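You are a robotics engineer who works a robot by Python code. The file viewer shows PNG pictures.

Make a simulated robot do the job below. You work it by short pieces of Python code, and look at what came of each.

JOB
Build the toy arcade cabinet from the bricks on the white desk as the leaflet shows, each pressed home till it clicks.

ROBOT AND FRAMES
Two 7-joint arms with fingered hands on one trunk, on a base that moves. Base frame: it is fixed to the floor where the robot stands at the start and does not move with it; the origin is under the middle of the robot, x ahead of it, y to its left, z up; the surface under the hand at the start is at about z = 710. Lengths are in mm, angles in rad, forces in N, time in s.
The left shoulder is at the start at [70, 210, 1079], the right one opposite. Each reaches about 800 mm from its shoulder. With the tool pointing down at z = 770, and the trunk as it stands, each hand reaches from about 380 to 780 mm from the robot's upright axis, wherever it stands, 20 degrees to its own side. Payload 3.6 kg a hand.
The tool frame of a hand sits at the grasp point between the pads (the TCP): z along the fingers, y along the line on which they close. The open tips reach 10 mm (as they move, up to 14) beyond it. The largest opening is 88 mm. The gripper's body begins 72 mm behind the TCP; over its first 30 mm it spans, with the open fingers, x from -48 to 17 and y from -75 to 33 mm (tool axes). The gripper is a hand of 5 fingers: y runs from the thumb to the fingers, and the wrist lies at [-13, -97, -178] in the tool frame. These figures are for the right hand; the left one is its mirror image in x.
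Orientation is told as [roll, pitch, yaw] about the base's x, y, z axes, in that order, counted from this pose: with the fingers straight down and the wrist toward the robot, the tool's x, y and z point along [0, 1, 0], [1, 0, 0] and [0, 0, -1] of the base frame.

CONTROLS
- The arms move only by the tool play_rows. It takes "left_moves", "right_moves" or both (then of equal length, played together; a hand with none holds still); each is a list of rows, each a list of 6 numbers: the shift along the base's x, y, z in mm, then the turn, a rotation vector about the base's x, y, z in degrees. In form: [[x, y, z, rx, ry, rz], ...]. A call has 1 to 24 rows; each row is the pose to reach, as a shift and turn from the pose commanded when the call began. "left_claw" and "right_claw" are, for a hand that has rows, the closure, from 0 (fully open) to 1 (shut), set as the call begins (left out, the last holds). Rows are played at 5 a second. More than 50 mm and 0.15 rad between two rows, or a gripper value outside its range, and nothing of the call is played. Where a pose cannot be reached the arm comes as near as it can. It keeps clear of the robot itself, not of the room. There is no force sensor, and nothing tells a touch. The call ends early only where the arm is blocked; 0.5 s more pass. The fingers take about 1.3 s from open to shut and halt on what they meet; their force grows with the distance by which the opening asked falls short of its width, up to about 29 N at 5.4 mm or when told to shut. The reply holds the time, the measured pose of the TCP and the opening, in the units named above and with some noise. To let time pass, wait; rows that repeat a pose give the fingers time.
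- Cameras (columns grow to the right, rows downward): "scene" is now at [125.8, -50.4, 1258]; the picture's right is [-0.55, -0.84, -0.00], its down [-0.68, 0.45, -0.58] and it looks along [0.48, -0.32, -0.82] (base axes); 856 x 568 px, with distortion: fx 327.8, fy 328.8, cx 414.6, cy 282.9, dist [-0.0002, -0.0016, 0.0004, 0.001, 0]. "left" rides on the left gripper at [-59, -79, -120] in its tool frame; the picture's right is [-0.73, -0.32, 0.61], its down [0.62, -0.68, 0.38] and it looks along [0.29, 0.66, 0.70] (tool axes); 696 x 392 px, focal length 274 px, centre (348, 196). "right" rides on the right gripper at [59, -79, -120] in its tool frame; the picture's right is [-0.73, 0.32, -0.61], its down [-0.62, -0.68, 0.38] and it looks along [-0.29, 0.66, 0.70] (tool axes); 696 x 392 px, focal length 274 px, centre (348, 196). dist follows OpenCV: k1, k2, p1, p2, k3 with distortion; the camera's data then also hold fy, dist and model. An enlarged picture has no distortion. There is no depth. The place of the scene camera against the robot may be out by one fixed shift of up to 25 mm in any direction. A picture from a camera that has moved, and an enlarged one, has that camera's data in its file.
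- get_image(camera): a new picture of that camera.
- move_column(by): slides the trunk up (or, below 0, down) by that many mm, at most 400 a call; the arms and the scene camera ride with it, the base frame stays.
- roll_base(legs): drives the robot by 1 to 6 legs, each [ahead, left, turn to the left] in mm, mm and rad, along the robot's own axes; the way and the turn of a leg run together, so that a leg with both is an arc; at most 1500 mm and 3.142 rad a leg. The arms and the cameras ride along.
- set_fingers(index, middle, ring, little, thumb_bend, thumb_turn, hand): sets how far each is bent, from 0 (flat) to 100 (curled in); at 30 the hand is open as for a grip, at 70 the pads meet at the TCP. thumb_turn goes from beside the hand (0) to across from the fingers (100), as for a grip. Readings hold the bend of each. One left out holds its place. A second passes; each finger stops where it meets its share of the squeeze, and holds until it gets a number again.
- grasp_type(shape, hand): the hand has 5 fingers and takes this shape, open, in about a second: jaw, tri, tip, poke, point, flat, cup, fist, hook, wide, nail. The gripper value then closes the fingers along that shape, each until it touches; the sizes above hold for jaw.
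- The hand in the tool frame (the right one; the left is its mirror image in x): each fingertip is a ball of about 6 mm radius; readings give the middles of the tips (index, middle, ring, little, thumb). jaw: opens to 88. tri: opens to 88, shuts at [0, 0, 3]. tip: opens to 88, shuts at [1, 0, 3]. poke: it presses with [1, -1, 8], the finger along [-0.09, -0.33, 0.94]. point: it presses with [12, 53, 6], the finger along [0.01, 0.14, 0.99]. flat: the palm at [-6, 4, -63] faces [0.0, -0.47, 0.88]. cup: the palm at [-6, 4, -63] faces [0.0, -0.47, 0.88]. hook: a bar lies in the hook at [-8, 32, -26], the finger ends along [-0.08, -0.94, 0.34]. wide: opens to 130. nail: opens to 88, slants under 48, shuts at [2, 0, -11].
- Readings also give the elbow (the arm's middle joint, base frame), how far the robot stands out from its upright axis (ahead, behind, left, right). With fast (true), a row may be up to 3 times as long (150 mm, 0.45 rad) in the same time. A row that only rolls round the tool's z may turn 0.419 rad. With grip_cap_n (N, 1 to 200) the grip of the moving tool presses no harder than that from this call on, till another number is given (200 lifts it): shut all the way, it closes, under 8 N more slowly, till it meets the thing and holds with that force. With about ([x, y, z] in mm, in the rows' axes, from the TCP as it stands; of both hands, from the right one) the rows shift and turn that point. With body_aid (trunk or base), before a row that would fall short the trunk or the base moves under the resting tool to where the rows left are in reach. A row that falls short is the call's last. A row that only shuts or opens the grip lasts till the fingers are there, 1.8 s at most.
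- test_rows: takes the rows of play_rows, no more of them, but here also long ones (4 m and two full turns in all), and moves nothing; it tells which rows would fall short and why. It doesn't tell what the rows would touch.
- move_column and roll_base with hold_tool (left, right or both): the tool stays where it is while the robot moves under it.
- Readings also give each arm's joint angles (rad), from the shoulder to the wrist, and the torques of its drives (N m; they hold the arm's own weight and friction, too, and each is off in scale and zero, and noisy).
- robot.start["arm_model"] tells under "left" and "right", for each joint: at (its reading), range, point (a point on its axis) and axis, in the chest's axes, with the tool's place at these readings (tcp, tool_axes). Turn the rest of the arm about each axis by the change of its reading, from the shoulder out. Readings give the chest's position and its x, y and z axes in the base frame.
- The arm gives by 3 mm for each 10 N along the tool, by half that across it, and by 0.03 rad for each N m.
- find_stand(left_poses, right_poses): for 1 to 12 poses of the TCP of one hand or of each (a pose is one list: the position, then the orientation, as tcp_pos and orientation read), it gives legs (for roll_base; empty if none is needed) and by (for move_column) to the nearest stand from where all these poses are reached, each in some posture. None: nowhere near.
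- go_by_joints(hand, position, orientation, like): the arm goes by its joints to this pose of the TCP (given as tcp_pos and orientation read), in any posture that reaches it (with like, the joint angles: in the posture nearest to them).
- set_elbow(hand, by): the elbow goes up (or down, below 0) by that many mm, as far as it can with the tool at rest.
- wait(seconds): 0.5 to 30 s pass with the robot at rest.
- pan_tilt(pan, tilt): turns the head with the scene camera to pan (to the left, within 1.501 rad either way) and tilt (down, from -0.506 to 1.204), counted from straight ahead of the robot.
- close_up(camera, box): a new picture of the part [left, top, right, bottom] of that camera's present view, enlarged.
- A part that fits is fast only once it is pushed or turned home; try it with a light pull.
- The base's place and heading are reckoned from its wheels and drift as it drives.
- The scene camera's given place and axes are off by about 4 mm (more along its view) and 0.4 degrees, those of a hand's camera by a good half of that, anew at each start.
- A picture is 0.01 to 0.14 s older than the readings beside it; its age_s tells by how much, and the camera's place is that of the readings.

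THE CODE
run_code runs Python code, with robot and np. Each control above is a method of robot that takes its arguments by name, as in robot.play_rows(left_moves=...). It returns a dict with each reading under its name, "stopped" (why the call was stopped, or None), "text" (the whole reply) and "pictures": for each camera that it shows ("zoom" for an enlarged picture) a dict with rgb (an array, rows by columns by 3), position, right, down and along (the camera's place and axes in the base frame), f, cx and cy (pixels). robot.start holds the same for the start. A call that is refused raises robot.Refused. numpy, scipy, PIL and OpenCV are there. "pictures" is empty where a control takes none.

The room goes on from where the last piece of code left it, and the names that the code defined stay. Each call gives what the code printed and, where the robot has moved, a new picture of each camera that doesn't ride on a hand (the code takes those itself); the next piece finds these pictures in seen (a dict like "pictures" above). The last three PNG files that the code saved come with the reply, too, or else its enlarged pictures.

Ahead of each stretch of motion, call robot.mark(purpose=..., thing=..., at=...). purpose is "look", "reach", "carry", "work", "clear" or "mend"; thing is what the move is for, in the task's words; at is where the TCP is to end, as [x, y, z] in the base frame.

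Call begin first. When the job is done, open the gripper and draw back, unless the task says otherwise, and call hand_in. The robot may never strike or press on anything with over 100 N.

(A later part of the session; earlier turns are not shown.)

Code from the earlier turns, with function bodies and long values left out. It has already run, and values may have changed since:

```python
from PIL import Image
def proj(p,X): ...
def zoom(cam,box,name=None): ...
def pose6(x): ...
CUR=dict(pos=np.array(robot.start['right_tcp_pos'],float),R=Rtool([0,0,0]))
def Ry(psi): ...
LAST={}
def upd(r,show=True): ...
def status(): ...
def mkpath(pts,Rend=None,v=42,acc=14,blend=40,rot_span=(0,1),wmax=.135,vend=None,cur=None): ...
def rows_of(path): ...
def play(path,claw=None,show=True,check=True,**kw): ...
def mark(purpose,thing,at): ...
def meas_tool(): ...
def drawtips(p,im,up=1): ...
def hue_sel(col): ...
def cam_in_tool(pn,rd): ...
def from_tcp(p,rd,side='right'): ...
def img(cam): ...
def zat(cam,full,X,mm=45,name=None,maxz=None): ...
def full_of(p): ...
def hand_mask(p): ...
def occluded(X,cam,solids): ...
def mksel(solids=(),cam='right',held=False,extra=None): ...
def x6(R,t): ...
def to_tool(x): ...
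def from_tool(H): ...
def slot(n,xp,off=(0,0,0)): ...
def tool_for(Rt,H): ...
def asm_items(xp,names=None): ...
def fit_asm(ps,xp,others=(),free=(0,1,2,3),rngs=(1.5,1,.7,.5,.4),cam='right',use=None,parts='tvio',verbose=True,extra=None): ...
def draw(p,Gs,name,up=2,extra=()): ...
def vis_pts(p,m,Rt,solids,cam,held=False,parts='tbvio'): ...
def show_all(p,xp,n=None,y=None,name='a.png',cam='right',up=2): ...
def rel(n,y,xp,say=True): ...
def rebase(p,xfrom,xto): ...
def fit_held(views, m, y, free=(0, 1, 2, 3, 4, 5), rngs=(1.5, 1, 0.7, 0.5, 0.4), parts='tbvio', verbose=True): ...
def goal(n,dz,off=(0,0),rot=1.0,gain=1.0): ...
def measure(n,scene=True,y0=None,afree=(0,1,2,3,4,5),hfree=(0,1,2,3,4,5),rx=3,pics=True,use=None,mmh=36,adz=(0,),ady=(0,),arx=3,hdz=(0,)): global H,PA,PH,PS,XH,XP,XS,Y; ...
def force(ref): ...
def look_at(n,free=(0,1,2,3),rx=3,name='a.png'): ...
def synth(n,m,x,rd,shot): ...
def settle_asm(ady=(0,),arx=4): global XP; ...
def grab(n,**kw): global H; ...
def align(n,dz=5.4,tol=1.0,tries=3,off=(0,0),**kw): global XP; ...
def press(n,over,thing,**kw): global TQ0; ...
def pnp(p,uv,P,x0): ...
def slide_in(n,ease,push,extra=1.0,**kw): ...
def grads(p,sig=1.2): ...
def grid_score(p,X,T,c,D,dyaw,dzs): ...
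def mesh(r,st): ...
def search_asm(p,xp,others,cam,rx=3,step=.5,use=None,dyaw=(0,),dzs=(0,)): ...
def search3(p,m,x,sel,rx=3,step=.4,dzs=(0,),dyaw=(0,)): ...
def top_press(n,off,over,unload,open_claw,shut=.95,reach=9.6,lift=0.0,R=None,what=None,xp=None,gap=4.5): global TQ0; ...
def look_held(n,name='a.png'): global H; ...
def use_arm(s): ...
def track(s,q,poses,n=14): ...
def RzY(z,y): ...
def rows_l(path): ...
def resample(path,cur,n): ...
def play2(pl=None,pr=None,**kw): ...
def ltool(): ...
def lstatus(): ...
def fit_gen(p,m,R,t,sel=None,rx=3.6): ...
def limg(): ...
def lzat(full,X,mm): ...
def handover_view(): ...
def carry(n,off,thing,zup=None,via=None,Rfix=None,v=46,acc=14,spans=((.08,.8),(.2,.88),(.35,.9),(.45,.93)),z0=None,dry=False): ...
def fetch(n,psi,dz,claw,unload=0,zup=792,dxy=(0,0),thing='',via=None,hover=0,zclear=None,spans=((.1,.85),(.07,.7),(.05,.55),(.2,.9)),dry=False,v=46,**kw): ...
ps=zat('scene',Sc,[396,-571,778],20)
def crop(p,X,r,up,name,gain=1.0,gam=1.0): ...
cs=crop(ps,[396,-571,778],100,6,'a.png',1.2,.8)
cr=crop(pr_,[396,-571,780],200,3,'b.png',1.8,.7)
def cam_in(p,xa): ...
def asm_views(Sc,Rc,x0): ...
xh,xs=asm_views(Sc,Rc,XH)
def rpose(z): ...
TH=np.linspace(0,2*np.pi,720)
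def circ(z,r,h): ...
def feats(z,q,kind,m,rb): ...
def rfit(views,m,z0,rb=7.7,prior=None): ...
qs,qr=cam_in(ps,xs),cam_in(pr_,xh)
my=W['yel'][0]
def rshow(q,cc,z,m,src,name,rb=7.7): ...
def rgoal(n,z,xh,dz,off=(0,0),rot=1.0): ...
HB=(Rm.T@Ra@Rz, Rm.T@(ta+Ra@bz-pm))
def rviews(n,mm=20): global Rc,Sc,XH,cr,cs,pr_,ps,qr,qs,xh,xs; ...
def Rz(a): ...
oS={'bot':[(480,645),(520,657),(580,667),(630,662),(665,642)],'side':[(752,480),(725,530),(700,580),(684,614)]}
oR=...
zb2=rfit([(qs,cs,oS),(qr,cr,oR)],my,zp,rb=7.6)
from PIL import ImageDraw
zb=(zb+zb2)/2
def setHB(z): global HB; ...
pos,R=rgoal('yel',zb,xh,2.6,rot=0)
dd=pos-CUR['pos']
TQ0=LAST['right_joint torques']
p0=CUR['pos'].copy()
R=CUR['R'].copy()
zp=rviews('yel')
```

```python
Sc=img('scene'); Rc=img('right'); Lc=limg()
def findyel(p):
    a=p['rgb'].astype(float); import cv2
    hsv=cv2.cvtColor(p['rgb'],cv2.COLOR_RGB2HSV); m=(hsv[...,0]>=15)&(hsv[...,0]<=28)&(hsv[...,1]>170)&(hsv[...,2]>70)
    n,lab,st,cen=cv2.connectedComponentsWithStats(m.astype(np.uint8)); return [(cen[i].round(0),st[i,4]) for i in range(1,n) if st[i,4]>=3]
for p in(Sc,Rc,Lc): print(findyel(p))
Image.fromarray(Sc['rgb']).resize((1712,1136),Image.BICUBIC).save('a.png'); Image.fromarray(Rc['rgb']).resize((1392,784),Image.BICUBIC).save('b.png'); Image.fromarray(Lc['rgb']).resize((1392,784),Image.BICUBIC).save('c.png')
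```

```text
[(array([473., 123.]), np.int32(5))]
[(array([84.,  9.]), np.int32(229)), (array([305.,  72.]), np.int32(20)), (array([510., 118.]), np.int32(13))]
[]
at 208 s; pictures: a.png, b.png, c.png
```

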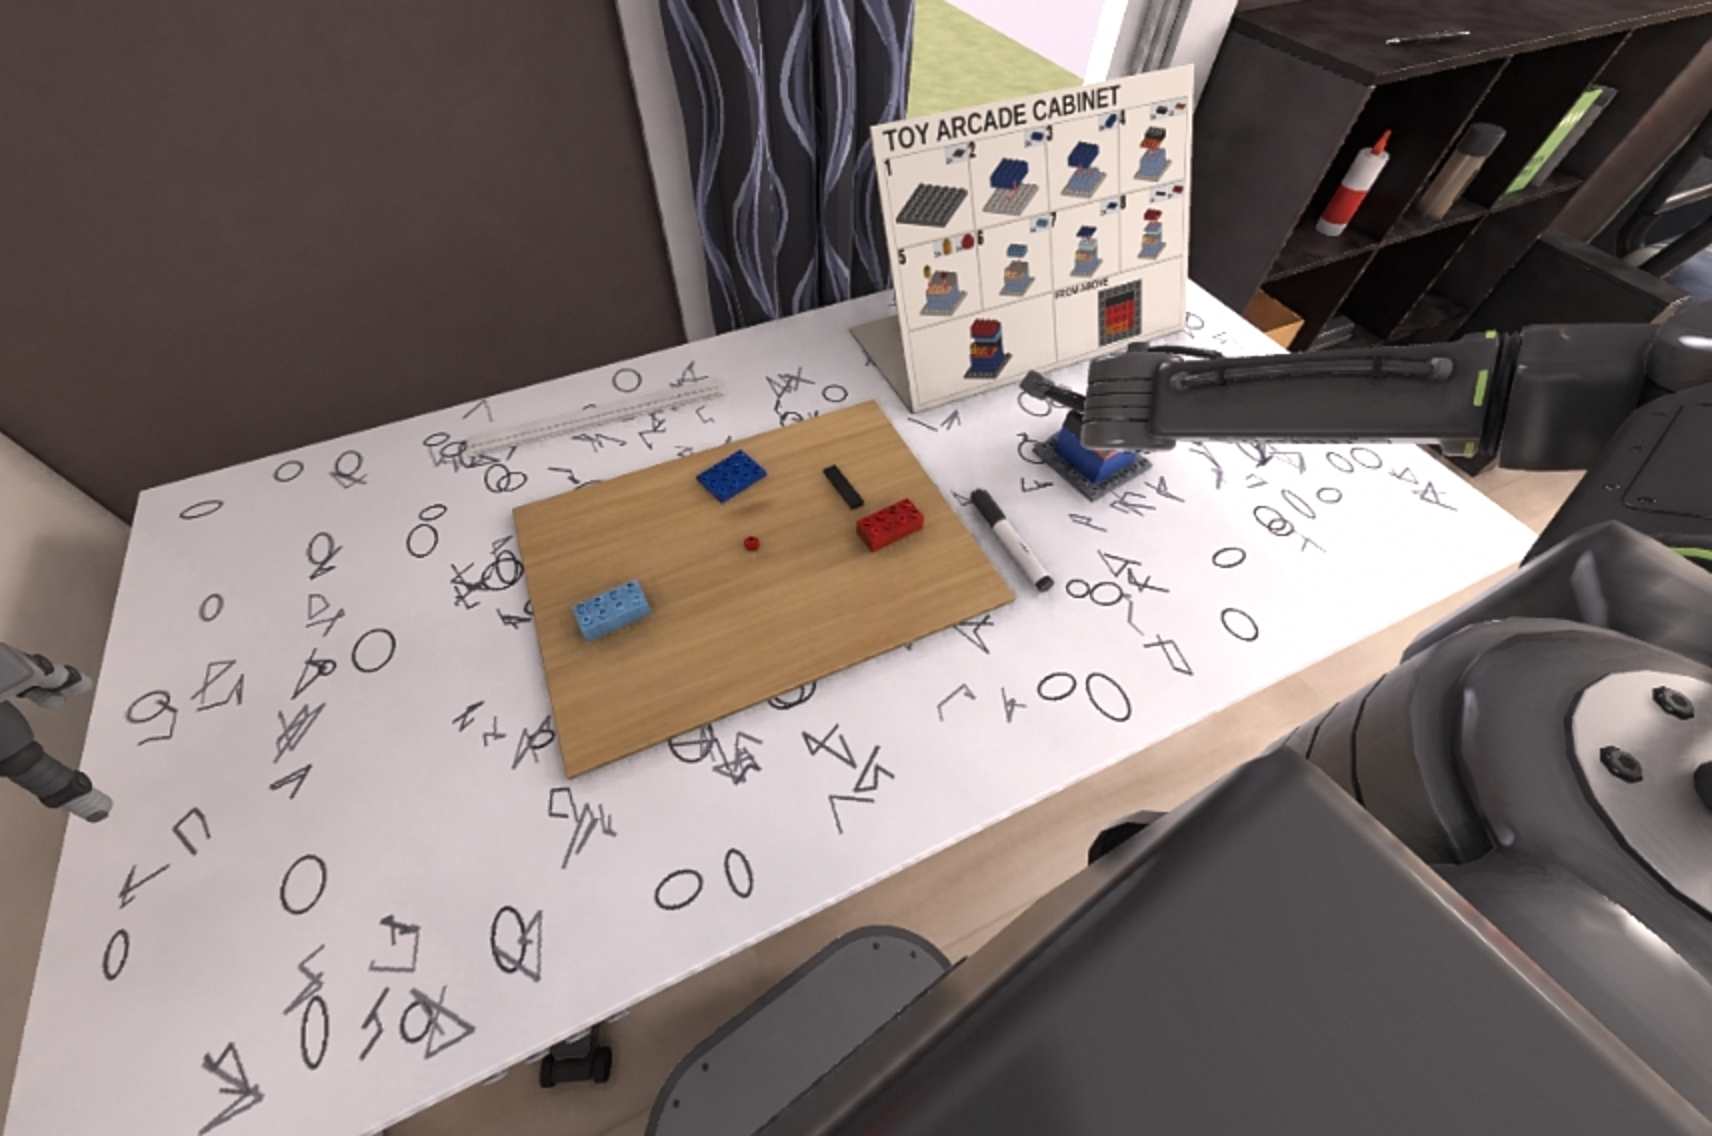

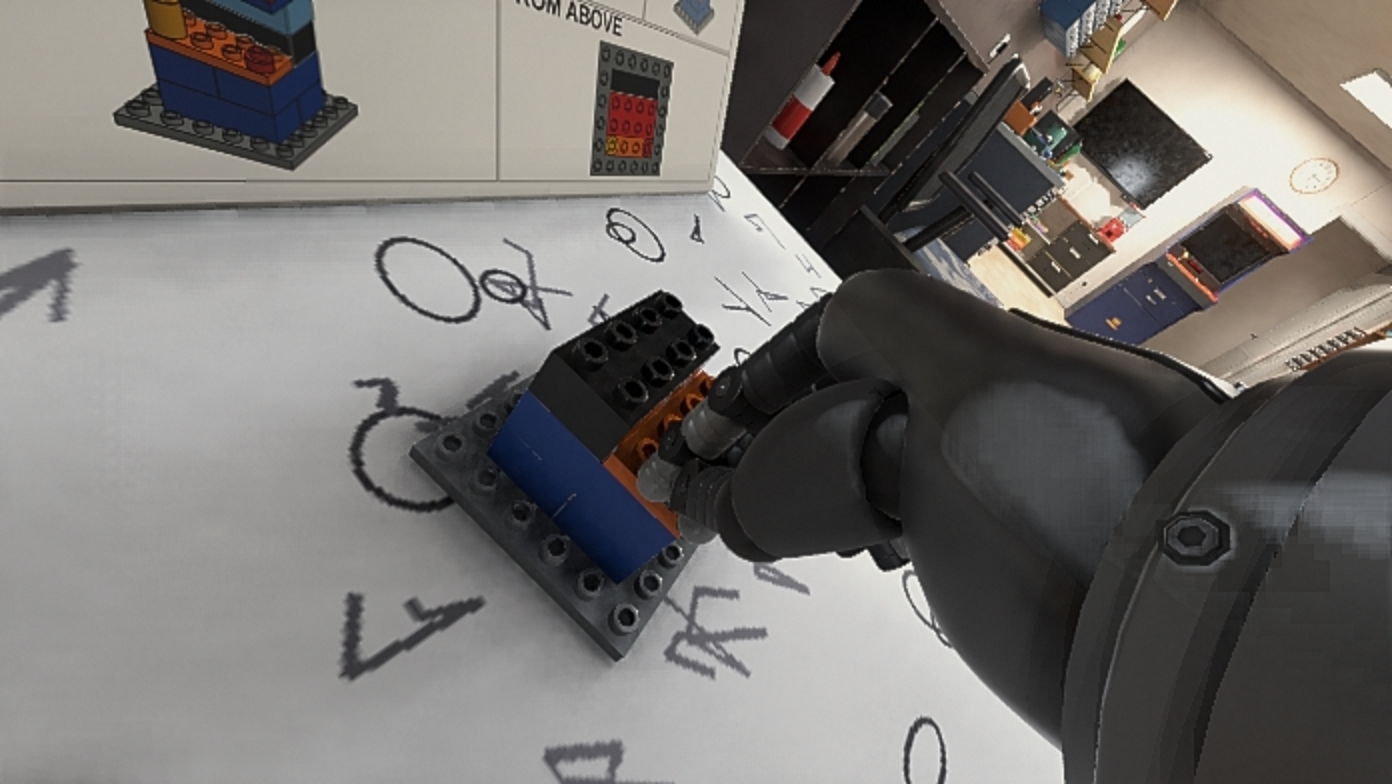

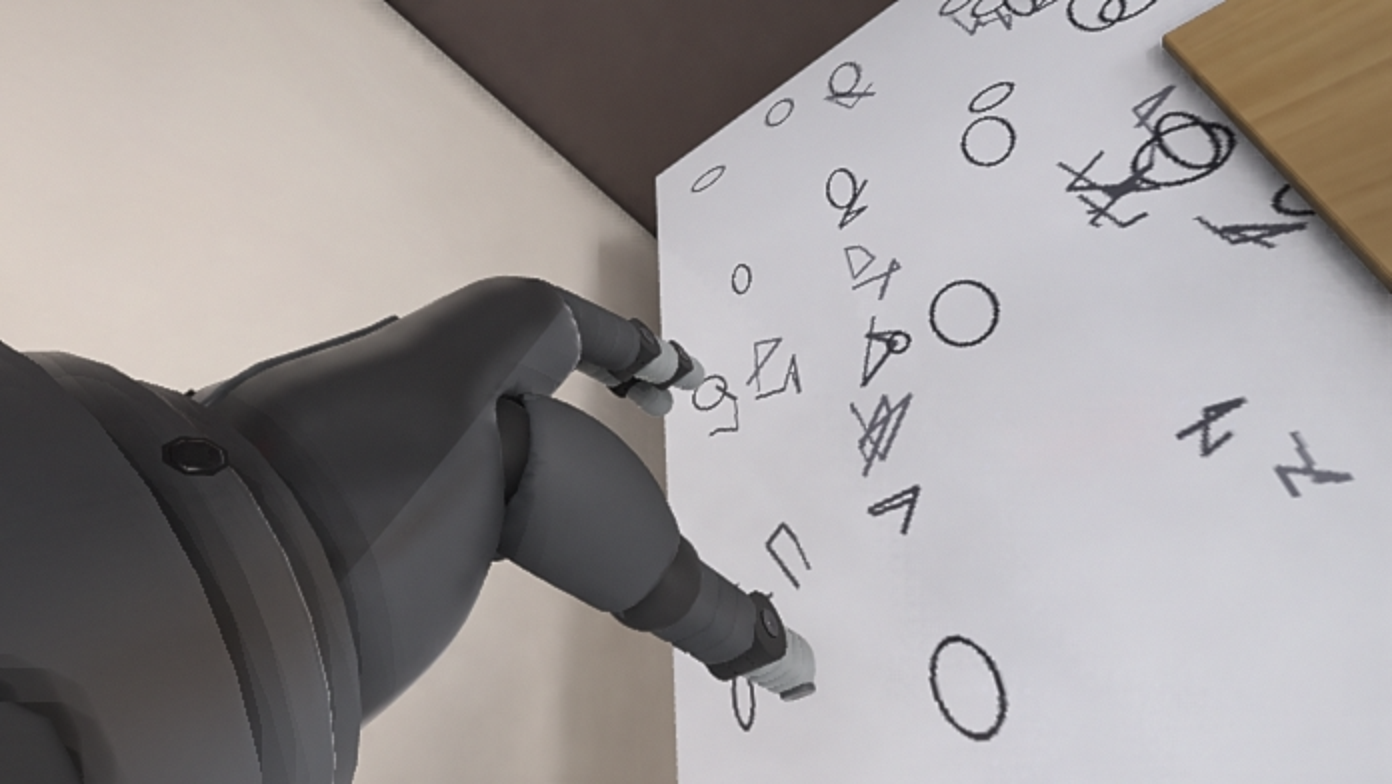

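```python
print(LAST.keys(), LAST.get('t'))
P0=LAST.get('pictures',{}); print(P0.keys())
for k,p in P0.items(): print(k,findyel(p),p.get('age_s'))
if 'scene' in P0: Image.fromarray(P0['scene']['rgb']).resize((1712,1136),Image.BICUBIC).save('a.png')
print(seen.keys(), findyel(seen['scene']))
Image.fromarray(ps['rgb']).save('b.png')
```

```text
dict_keys(['stopped', 'text', 't', 'left_tcp_pos', 'left_orientation', 'left_width', 'left_shape', 'left_bend', 'left_fingertips', 'left_joint angles', 'left_joint torques', 'left_elbow', 'right_tcp_pos', 'right_orientation', 'right_width', 'right_shape', 'right_bend', 'right_fingertips', 'right_joint angles', 'right_joint torques', 'right_elbow', "right joints allow a turn about the tool's z of", 'trunk travel left (down, up)', 'robot x, y, heading', 'stands out', 'chest position', 'chest axes', 'head pan, tilt']) 204.0
dict_keys([])
dict_keys(['scene']) [(array([473., 123.]), np.int32(5))]
at 208 s; pictures: b.png
```

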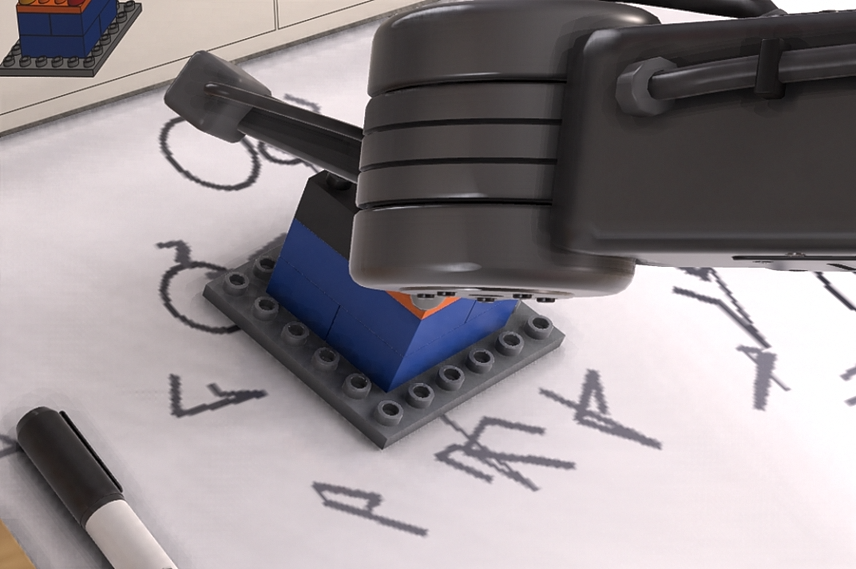

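```python
ims=[]
for box in ([520,330,720,463],[300,400,560,568],[600,150,800,283],[660,230,800,323]):
    p=zoom('scene',box); print(box,findyel(p)); ims.append(Image.fromarray(p['rgb']).resize((856,568)))
I=Image.new('RGB',(1712,1136))
for i,m in enumerate(ims): I.paste(m,((i%2)*856,(i//2)*568))
I.save('a.png')
for uv in [(770,272),(545,430),(195,566),(595,140),(70,245)]:
    d=Sc['along']+Sc['right']*(uv[0]-Sc['cx'])/Sc['f']+Sc['down']*(uv[1]-Sc['cy'])/Sc['f']; print(uv,(Sc['position']+d*(709-Sc['position'][2])/d[2]).round(0),(Sc['position']+d*(0-Sc['position'][2])/d[2]).round(0))
print(LAST['text'])
```

```text
[520, 330, 720, 463] []
[300, 400, 560, 568] []
[600, 150, 800, 283] []
[660, 230, 800, 323] []
(770, 272) [  72. -901.  709.] [  -11. -1997.     0.]
(545, 430) [ 116. -276.  709.] [  90. -569.    0.]
(195, 566) [251. 219. 709.] [397. 560.   0.]
(595, 140) [  602. -1001.   709.] [ 1197. -2224.     0.]
(70, 245) [988. 328. 709.] [2080.  809.    0.]
t: 204.0
left_tcp_pos: [490.0, 240.6, 899.8]
left_orientation: [0.005, 0.002, 0.173]
left_width: 81.1
left_shape: tri
left_bend: [32.0, 33.0, 95.0, 96.0, 34.0, 98.0]
left_fingertips: [[-7.7, 45.7, 2.7], [7.4, 46.6, 4.1], [20.3, -5.5, -46.5], [31.2, -6.8, -51.3], [0.0, -47.2, 1.7]]
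left_joint angles: [1.995, 1.089, -2.077, 2.206, 0.997, -1.199, 1.426]
left_joint torques: [14.15, -2.18, 6.88, -0.28, -0.35, 0.2, 0.13]
left_elbow: [225.8, 474.4, 1137.1]
right_tcp_pos: [399.0, -567.1, 771.4]
right_orientation: [0.129, -0.178, -1.318]
right_width: 1.9
right_shape: tri
right_bend: [71.0, 73.0, 100.0, 100.0, 68.0, 100.0]
right_fingertips: [[7.1, 1.4, 3.2], [-7.2, -0.8, -1.0], [-20.8, -4.9, -53.4], [-30.7, -5.6, -58.4], [0.2, -5.8, 0.2]]
right_joint angles: [1.595, 1.604, -2.121, 1.923, 0.469, -1.232, 2.108]
right_joint torques: [4.86, 0.11, 4.66, 0.78, -0.29, -0.19, -0.01]
right_elbow: [85.7, -519.2, 1068.7]
right joints allow a turn about the tool's z of: [0.349, -1.222]
trunk travel left (down, up): [-620.0, 320.0]
robot x, y, heading: [3.0, -1.2, -0.004]
stands out: [552.0, 267.0, 542.0, 603.0]
chest position: [1.7, 0.2, 1084.2]
chest axes: [[1.0, 0.0, -0.0017], [0.0, 1.0, 0.0004], [0.0017, -0.0004, 1.0]]
head pan, tilt: [-0.579, 0.953]
at 208 s; pictures: a.png
```

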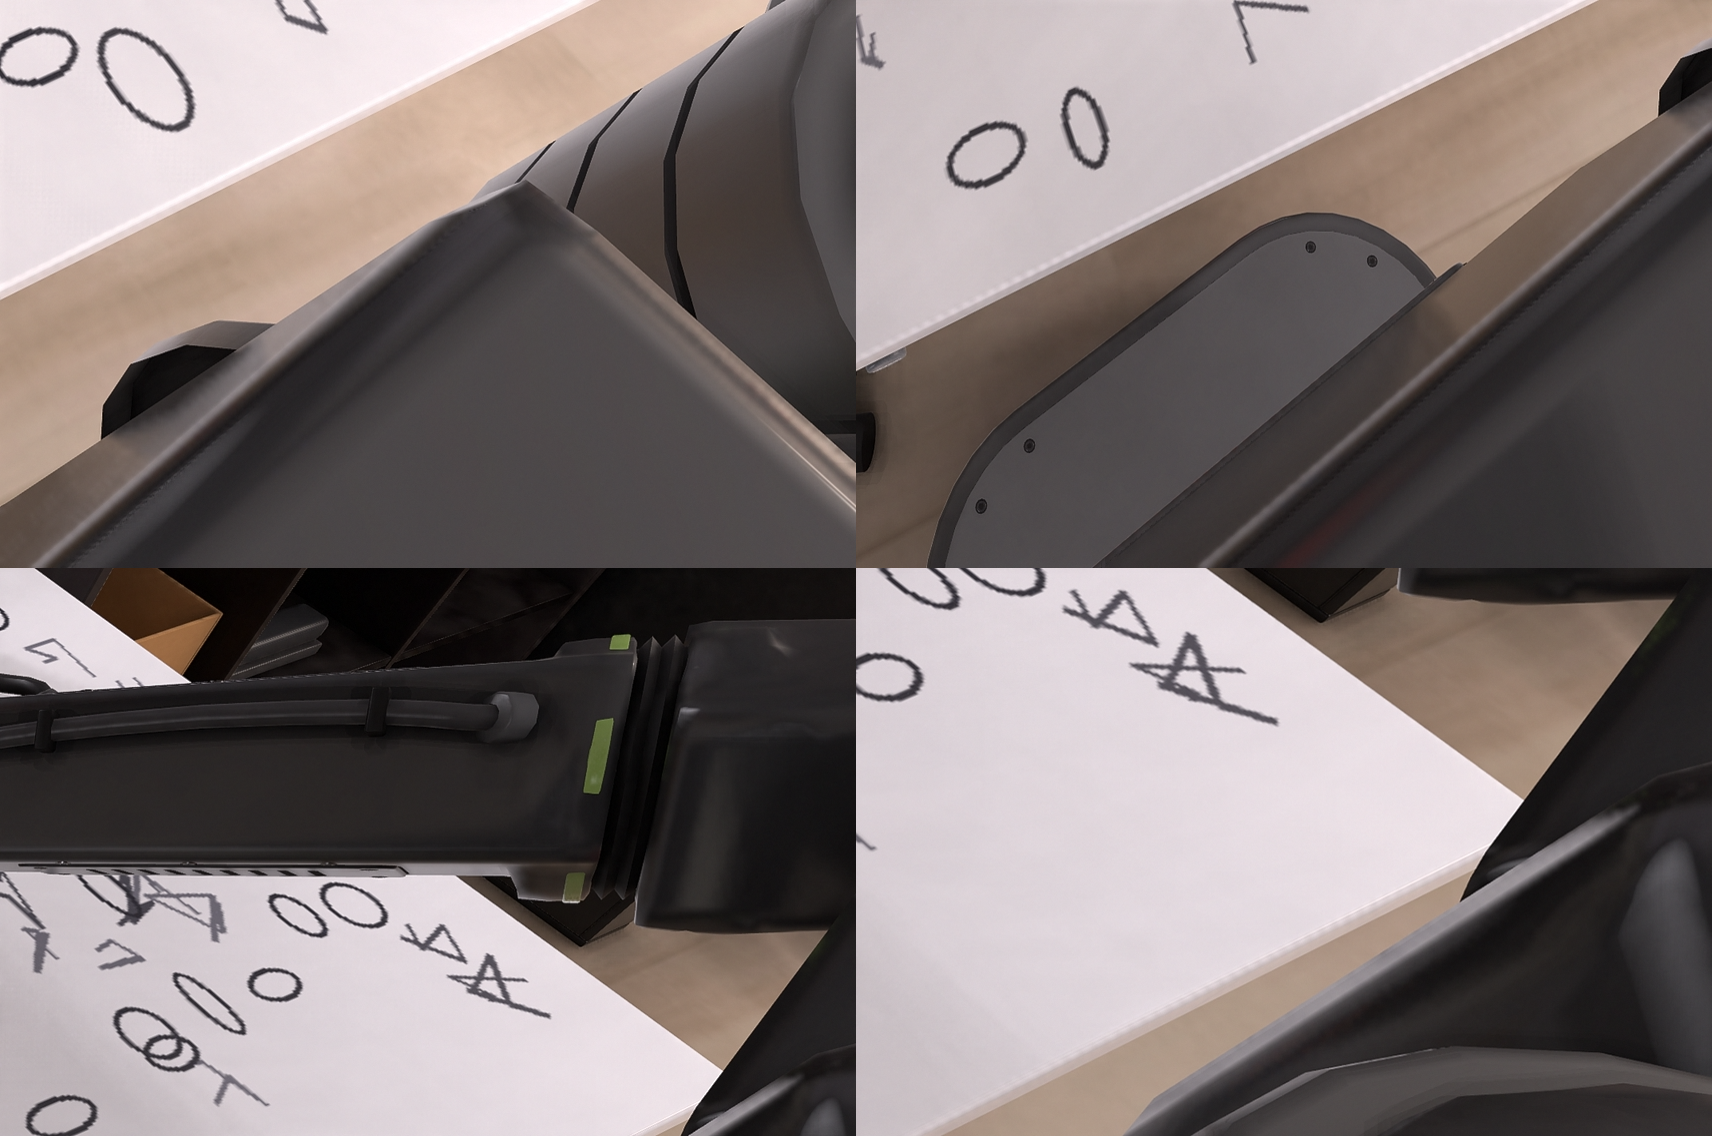

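```python
p0=CUR['pos'].copy()
for tgt,psi in [((120,-700,830),-120),((120,-700,830),-100),((60,-720,830),-130),((100,-750,820),-140),((150,-700,810),-110),((50,-680,800),-150)]:
    t=robot.test_rows(right_moves=rows_of([(p0+[0,0,35],CUR['R']),(np.array([330,-600,815.]),Ry(-80)),(np.array(tgt,float),Ry(psi))]))['text']; print(tgt,psi,t[:230])
for j in robot.start['arm_model']['right']['joints'] if 'joints' in robot.start['arm_model']['right'] else [robot.start['arm_model']['right']]: print(j)
```

```text
(120, -700, 830) -120 every row is in reach
right fingertips at the last pose, as now bent (base frame): [[126.0, -704.0, 827.0], [114.0, -692.0, 831.0], [104.0, -686.0, 885.0], [96.0, -680.0, 889.0], [118.0, -702.0, 830.0]]
(120, -700, 830) -100 every row is in reach
right fingertips at the last pose, as now bent (base frame): [[127.0, -702.0, 827.0], [112.0, -694.0, 831.0], [100.0, -692.0, 885.0], [90.0, -689.0, 889.0], [119.0, -703.0, 830.0]]
(60, -720, 830) -130 every row is in reach
right fingertips at the last pose, as now bent (base frame): [[65.0, -725.0, 827.0], [56.0, -711.0, 831.0], [46.0, -703.0, 885.0], [39.0, -696.0, 889.0], [58.0, -722.0, 830.0]]
(100, -750, 820) -140 every row is in reach
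right fingertips at the last pose, as now bent (base frame): [[104.0, -756.0, 817.0], [97.0, -740.0, 821.0], [90.0, -731.0, 875.0], [84.0, -723.0, 879.0], [98.0, -752.0, 820.0]]
(150, -700, 810) -110 every row is in reach
right fingertips at the last pose, as now bent (base frame): [[156.0, -703.0, 807.0], [143.0, -693.0, 811.0], [132.0, -689.0, 865.0], [123.0, -684.0, 869.0], [149.0, -703.0, 810.0]]
(50, -680, 800) -150 every row is in reach
right fingertips at the last pose, as now bent (base frame): [[53.0, -686.0, 797.0], [49.0, -670.0, 801.0], [43.0, -660.0, 855.0], [39.0, -650.0, 859.0], [47.0, -681.0, 800.0]]
{'at': [-1.11282, 1.22452, 1.58581, 2.3808, 1.49627, -1.41267, 0.46949], 'range': [[-1.15192, 2.96706], [-0.40143, 2.56563], [-2.56563, 2.56563], [0.03491, 2.51327], [-2.86234, 2.86234], [-1.41372, 1.41372], [-3.00197, 3.00197]], 'point': [[67.9, -140.4, 0.5], [67.9, -208.3, 0.7], [39.9, -294.9, -13.1], [-1.1, -506.8, -32.5], [84.7, -491.1, 11.4], [242.5, -402.4, 91.7], [275.7, -402.5, 47.9]], 'axis': [[0.0, -1.0, 0.0018], [-0.4439, 0.0016, 0.8961], [-0.3042, -0.9409, -0.149], [-0.4565, 0.0067, 0.8897], [0.7968, 0.448, 0.4055], [0.3608, -0.891, 0.2754], [0.604, -0.0017, -0.797]], 'slides': [False, False, False, False, False, False, False], 'tcp': [339.9, -390.2, -85.9], 'tool_axes': [[-0.0002, 1.0, -0.0024], [1.0, 0.0002, 0.0028], [0.0028, -0.0024, -1.0]]}
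at 208 s; pictures: scene
```

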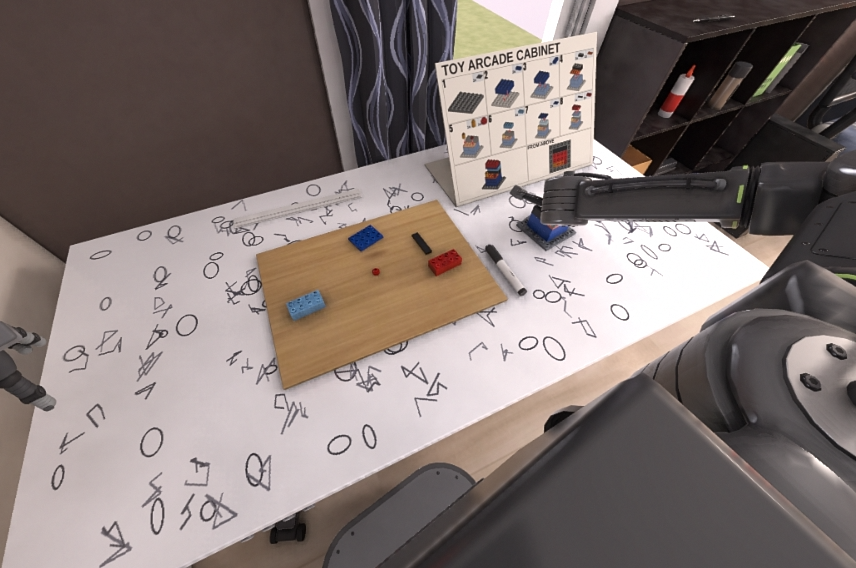

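```python
mark('mend','find the yellow round brick',[300,-610,815])
path=mkpath([p0+[0,0,38],[300,-610,815]],Ry(-85),rot_span=(.25,1),v=40,blend=15); play(path)
Sc=img('scene'); print(findyel(Sc)); Image.fromarray(Sc['rgb']).resize((1284,852),Image.BICUBIC).save('a.png')
r=robot.pan_tilt(pan=-1.5,tilt=.85); upd(r,False)
Sc2=robot.get_image(camera='scene')['pictures']['scene']; print(findyel(Sc2),Sc2['position']); Image.fromarray(Sc2['rgb']).resize((1712,1136),Image.BICUBIC).save('b.png')
Rc=img('right'); print(findyel(Rc)); Image.fromarray(Rc['rgb']).resize((1392,784),Image.BICUBIC).save('c.png')
```

```text
t 210.3 stop None | tcp [ 299.7 -608.7  814.6] err [-0.3  1.3 -0.4] rot err deg [ 0.06  0.   -0.03] | w 0.0 chest z 1083.5
   q [1.494, 1.897, -1.819, 1.979, 0.796, -1.332, 1.765] tq [1.6, 0.86, 5.66, 0.4, -0.38, -0.04, 0.02] 
   tips [[7.2, 1.2, 3.5], [-9.1, -4.3, -0.6], [-20.8, -3.8, -54.7], [-30.5, -4.8, -59.5], [0.1, 3.1, -0.7]] bend [71.0, 74.0, 100.0, 100.0, 71.0, 100.0]
[(array([473., 123.]), np.int32(6))]
[(array([496.,   3.]), np.int32(36)), (array([741.,  92.]), np.int32(78)), (array([728., 105.]), np.int32(394)), (array([125., 227.]), np.int32(15)), (array([123., 245.]), np.int32(4))] [  58.7  -96.2 1273.3]
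[(array([504.,  35.]), np.int32(26)), (array([614., 122.]), np.int32(15)), (array([638., 168.]), np.int32(8))]
at 212 s; pictures: scene, a.png, b.png, c.png
```

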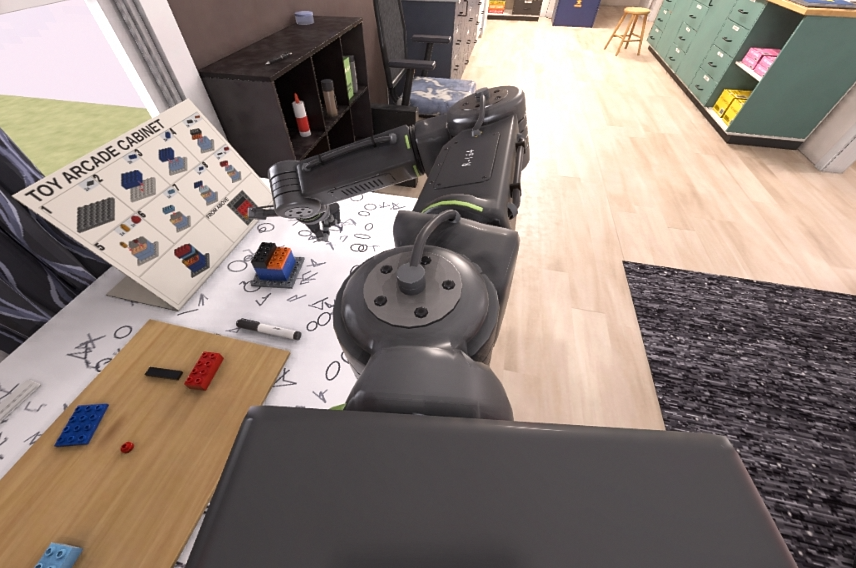

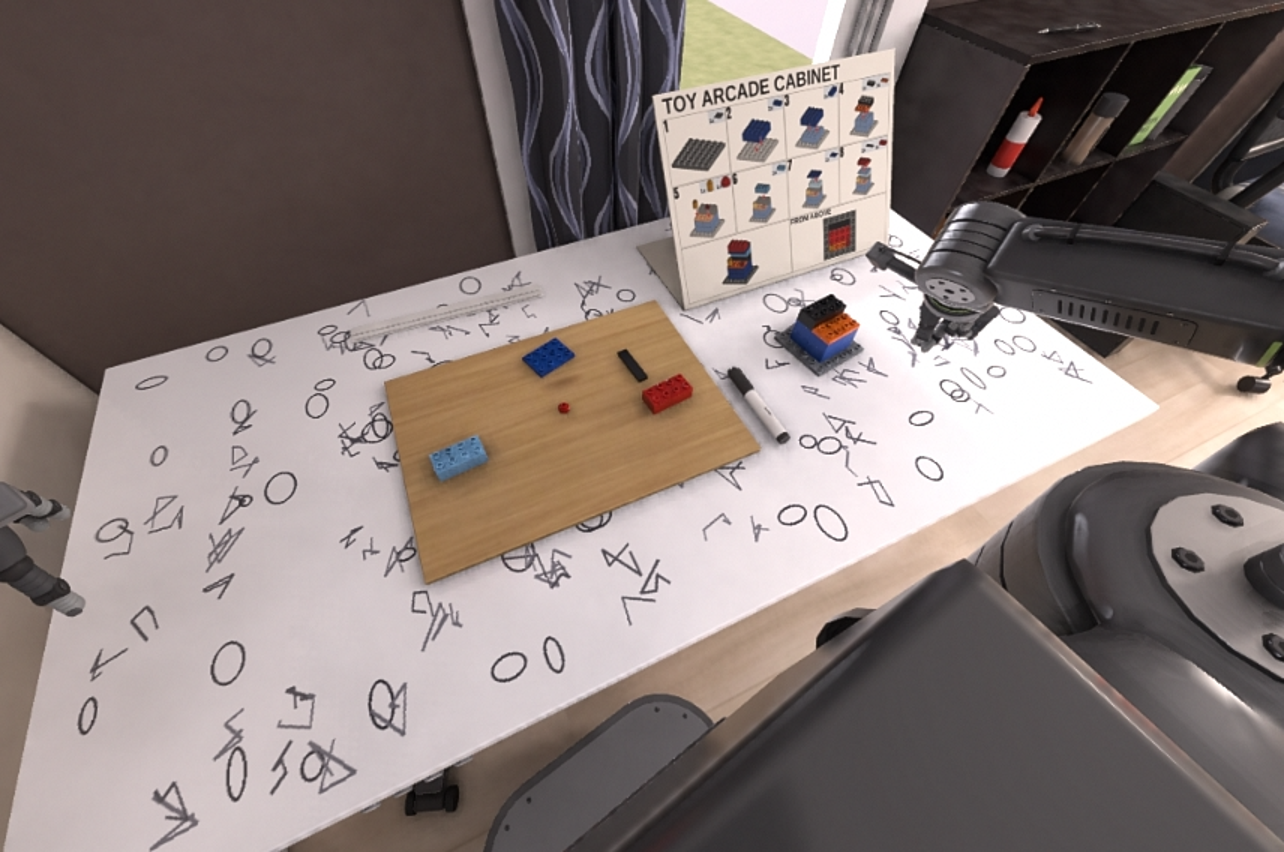

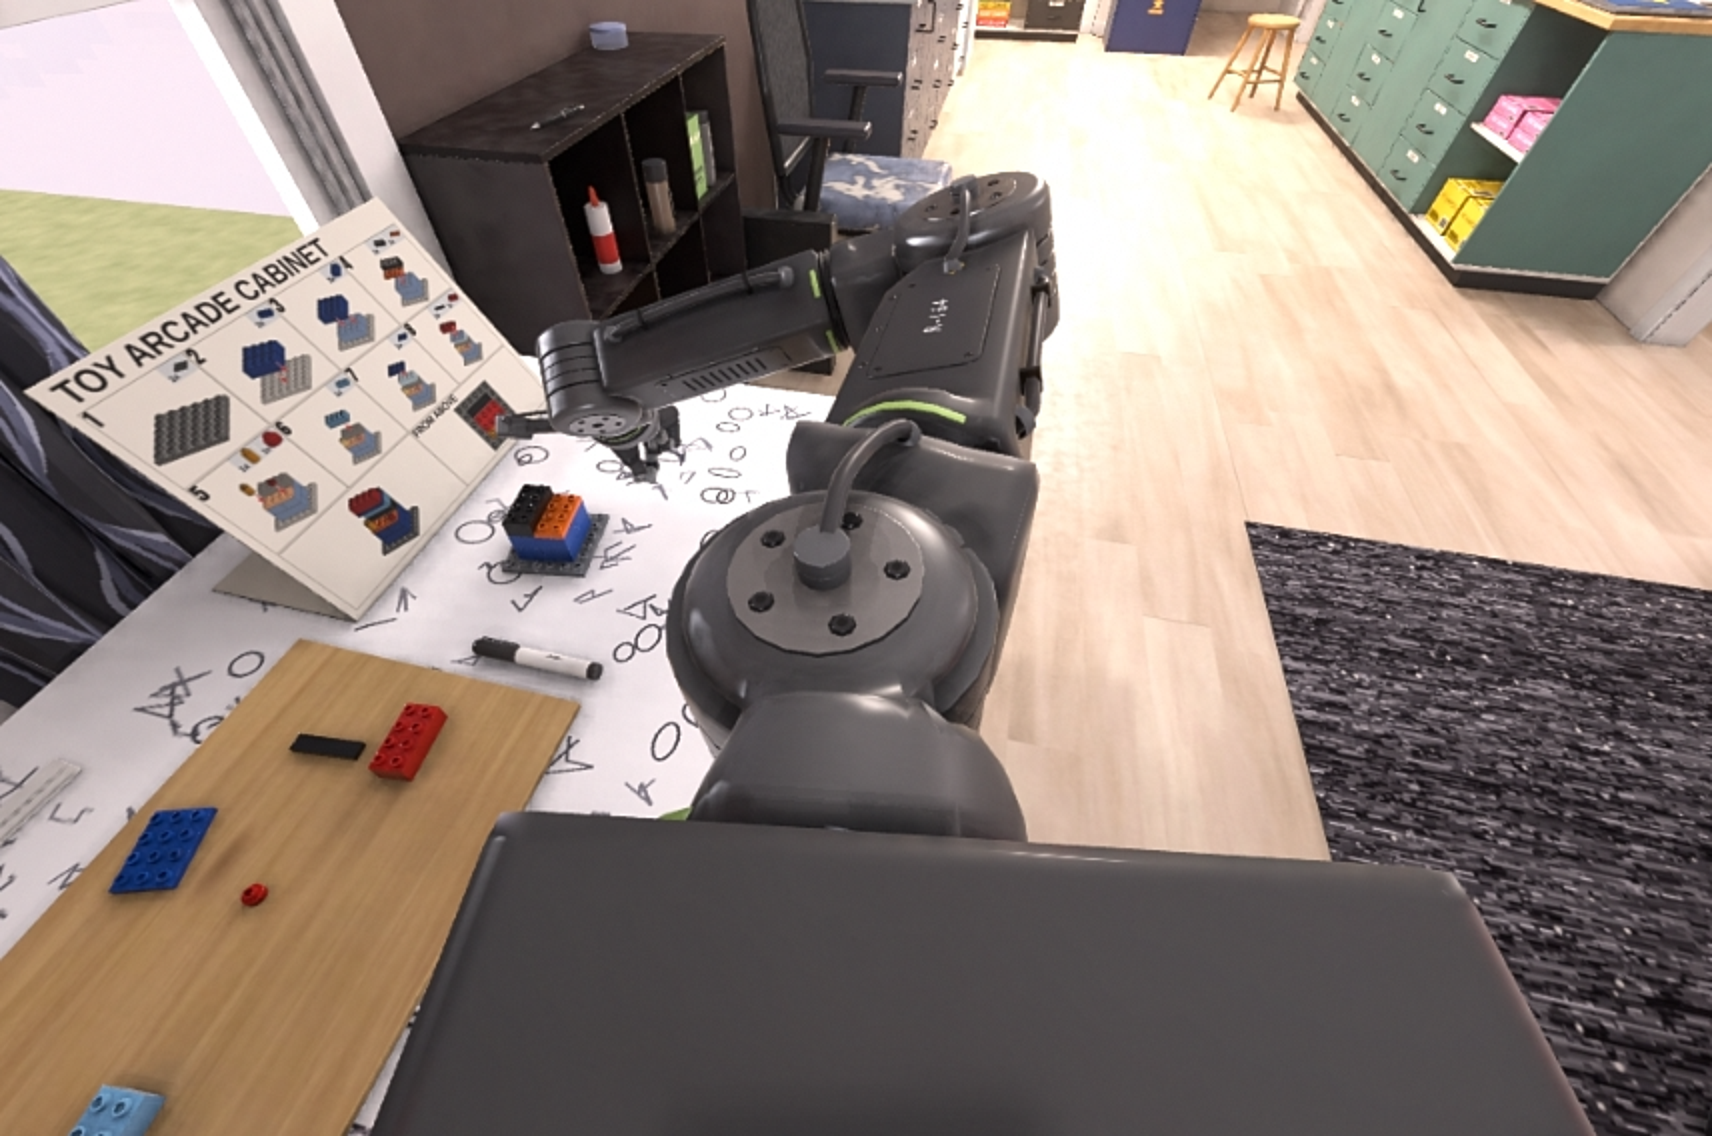

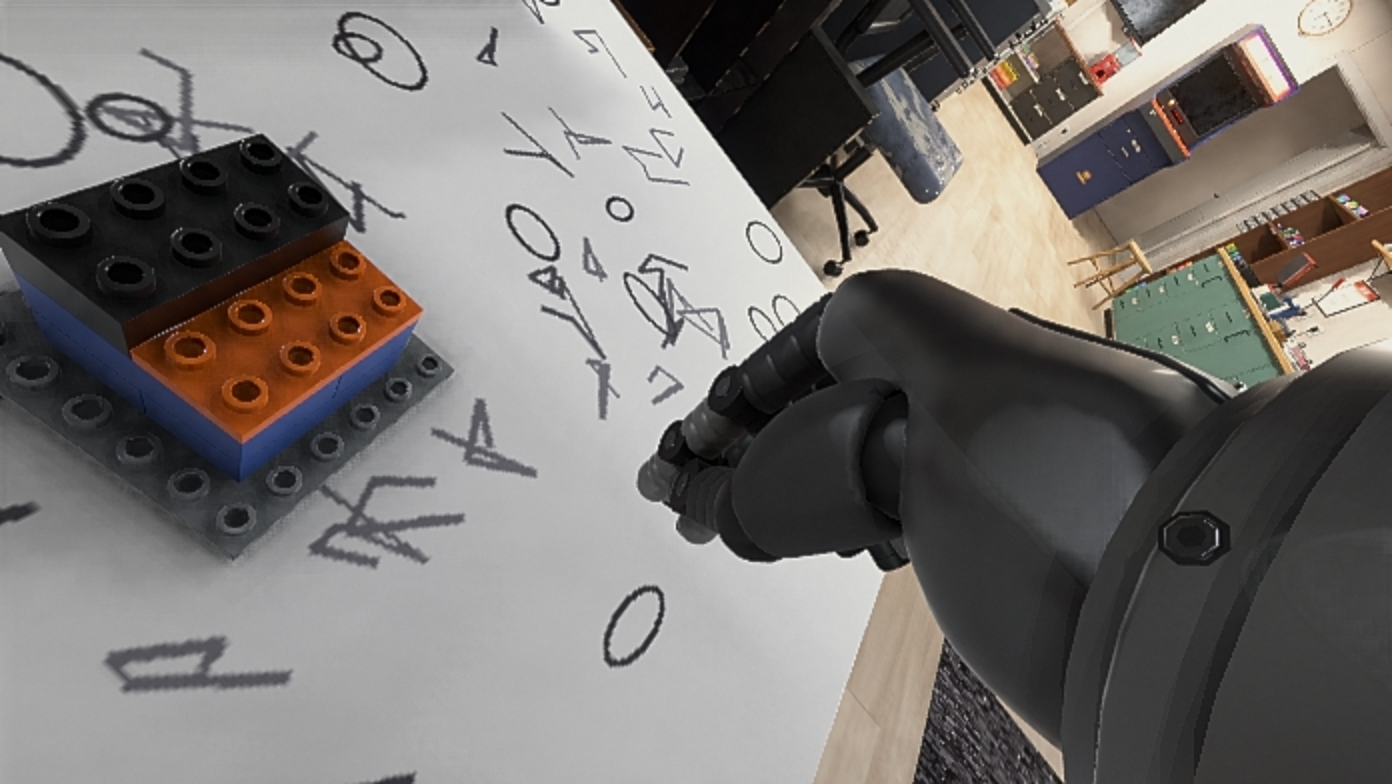

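```python
import cv2
def floor_pt(p,uv,z=8):
    d=p['along']+p['right']*(uv[0]-p['cx'])/p['f']+p['down']*(uv[1]-p['cy'])/p['f']
    return (p['position']+d*(z-p['position'][2])/d[2]) if d[2]<-.05 else None
def findyel(p,smin=140,amin=12):
    hsv=cv2.cvtColor(p['rgb'],cv2.COLOR_RGB2HSV); m=(hsv[...,0]>=14)&(hsv[...,0]<=30)&(hsv[...,1]>smin)&(hsv[...,2]>50)
    n,lab,st,cen=cv2.connectedComponentsWithStats(m.astype(np.uint8)); return [(cen[i].round(0),int(st[i,4])) for i in range(1,n) if st[i,4]>=amin]
def scan(cam,region,step=(200,133)):
    out=[]
    for x0 in range(region[0],region[2],step[0]-10):
        for y0 in range(region[1],region[3],step[1]-10):
            Wd,Ht=(856,568) if cam=='scene' else (696,392)
            x=min(x0,Wd-step[0]); y=min(y0,Ht-step[1])
            p=robot.close_up(camera=cam,box=[x,y,x+step[0],y+step[1]])['pictures']['zoom']
            for c,a in findyel(p):
                X=floor_pt(p,c)
                if X is None: continue
                s=np.sqrt(a)*np.linalg.norm(X-p['position'])/p['f']
                if 6<s<35: out.append((X.round(0),round(s,1),p,c)); print(cam,(x,y),c,a,X.round(0),round(s,1))
    return out
def sheet(out,name='a.png'):
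    if not out: return
    I=Image.new('RGB',(200*min(8,len(out)),200*((len(out)+7)//8)))
    for i,(X,s,p,c) in enumerate(out): I.paste(Image.fromarray(p['rgb']).crop((int(c[0]-50),int(c[1]-50),int(c[0]+50),int(c[1]+50))).resize((200,200)),(200*(i%8),200*(i//8)))
    I.save(name)
o=scan('scene',(380,0,856,500))+scan('right',(380,40,600,392),(200,113)); sheet(o); Image.new('RGB',(10,10)).save('b.png') if not o else None
```

```text
scene (380, 0) [507.   4.] 21 [-1050. -9090.     8.] 30.0
scene (380, 0) [506.  24.] 15 [ -997. -8586.     8.] 23.9
scene (380, 0) [435. 565.] 26 [ -316. -2952.     8.] 11.5
scene (380, 123) [435.  39.] 24 [ -316. -2955.     8.] 11.0
scene (570, 0) [282.  95.] 34 [-3212. -7381.     8.] 34.0
scene (570, 0) [271. 148.] 41 [-2856. -6505.     8.] 33.0
scene (570, 0) [257. 163.] 30 [-2729. -6285.     8.] 27.2
scene (570, 0) [240. 203.] 51 [-2490. -5759.     8.] 32.6
scene (656, 0) [728.  37.] 13 [-7515. -9022.     8.] 30.9
scene (656, 0) [812.  40.] 13 [-7855. -8978.     8.] 31.4
scene (656, 0) [847.  41.] 13 [-8000. -8966.     8.] 31.6
right (380, 40) [587. 337.] 12 [-2906. -6549.     8.] 25.2
right (380, 40) [640. 360.] 16 [-3818. -7622.     8.] 34.8
right (496, 40) [190. 386.] 23 [-2800. -5849.     8.] 31.5
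at 212 s; pictures: a.png
```

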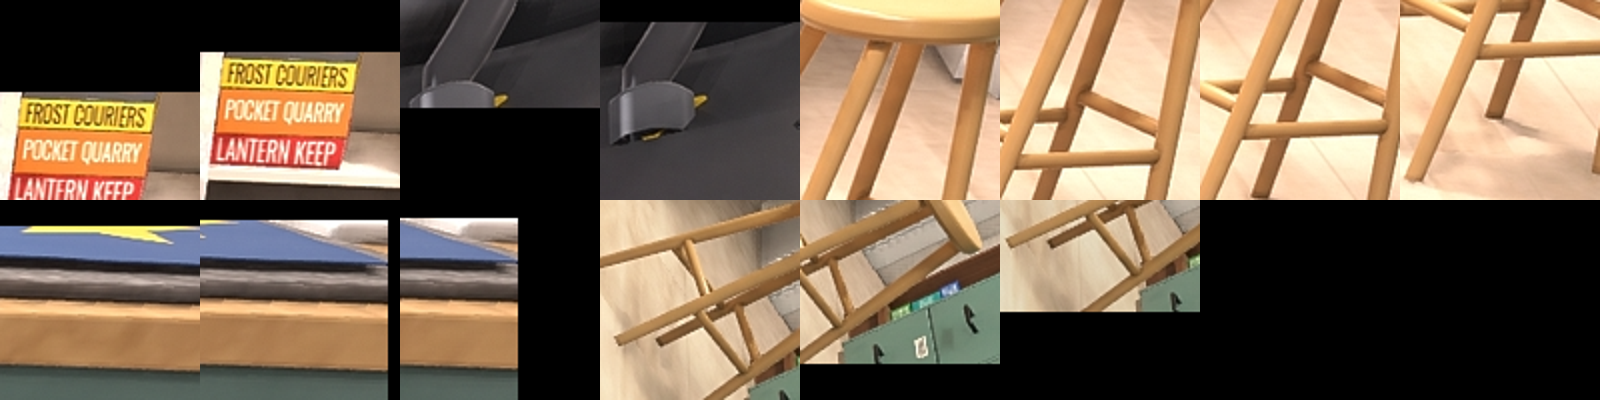

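```python
for tgt,psi in [((-20,-690,815),-130),((0,-700,815),-125),((40,-700,815),-120)]:
    path=mkpath([tgt],Ry(psi),v=46,rot_span=(.1,1)); t=robot.test_rows(right_moves=rows_of(path))['text']; print(tgt,t[:120])
    if 'every row' in t: break
mark('look','the yellow round brick on the floor',tgt); play(path)
Rc=img('right'); print(findyel(Rc,amin=3)); Image.fromarray(Rc['rgb']).resize((1392,784),Image.BICUBIC).save('c.png')
Sc2=robot.get_image(camera='scene')['pictures']['scene']; print(findyel(Sc2,amin=3))
```

```text
(-20, -690, 815) every row is in reach
right fingertips at the last pose, as now bent (base frame): [[-15.0, -695.0, 812.0], [-24.0, -681
t 214.5 stop None | tcp [ -18.7 -686.9  814.7] err [ 1.3  3.1 -0.3] rot err deg [-0.2  -0.06 -0.  ] | w 0.0 chest z 1084.2
   q [1.154, 2.433, -1.885, 1.854, 0.998, -1.073, 2.0] tq [-5.3, 4.17, 4.42, -0.37, -0.43, -0.09, 0.08] 
   tips [[7.2, 1.2, 3.5], [-9.1, -4.3, -0.6], [-20.8, -3.8, -54.7], [-30.5, -4.8, -59.5], [0.1, 3.1, -0.7]] bend [71.0, 74.0, 100.0, 100.0, 71.0, 100.0]
[(array([431.,  12.]), 459), (array([536.,  48.]), 159), (array([551.,  40.]), 10), (array([514.,  64.]), 141), (array([502.,  69.]), 5), (array([553.,  98.]), 1033), (array([571.,  84.]), 4), (array([580.,  98.]), 30), (array([296., 376.]), 38)]
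[(array([497.,   2.]), 79), (array([578.,   4.]), 3), (array([780.,   5.]), 3), (array([810.,   6.]), 6), (array([834.,   7.]), 8), (array([820.,  10.]), 9), (array([830.,  11.]), 4), (array([838.,  11.]), 5), (array([626.,  12.]), 3), (array([635.,  14.]), 12), (array([645.,  13.]), 3), (array([797.,  12.]), 3), (array([613.,  35.]), 3), (array([736., 101.]), 388), (array([124., 228.]), 26), (array([123., 244.]), 14), (array([185., 262.]), 12)]
at 214 s; pictures: scene, c.png
```

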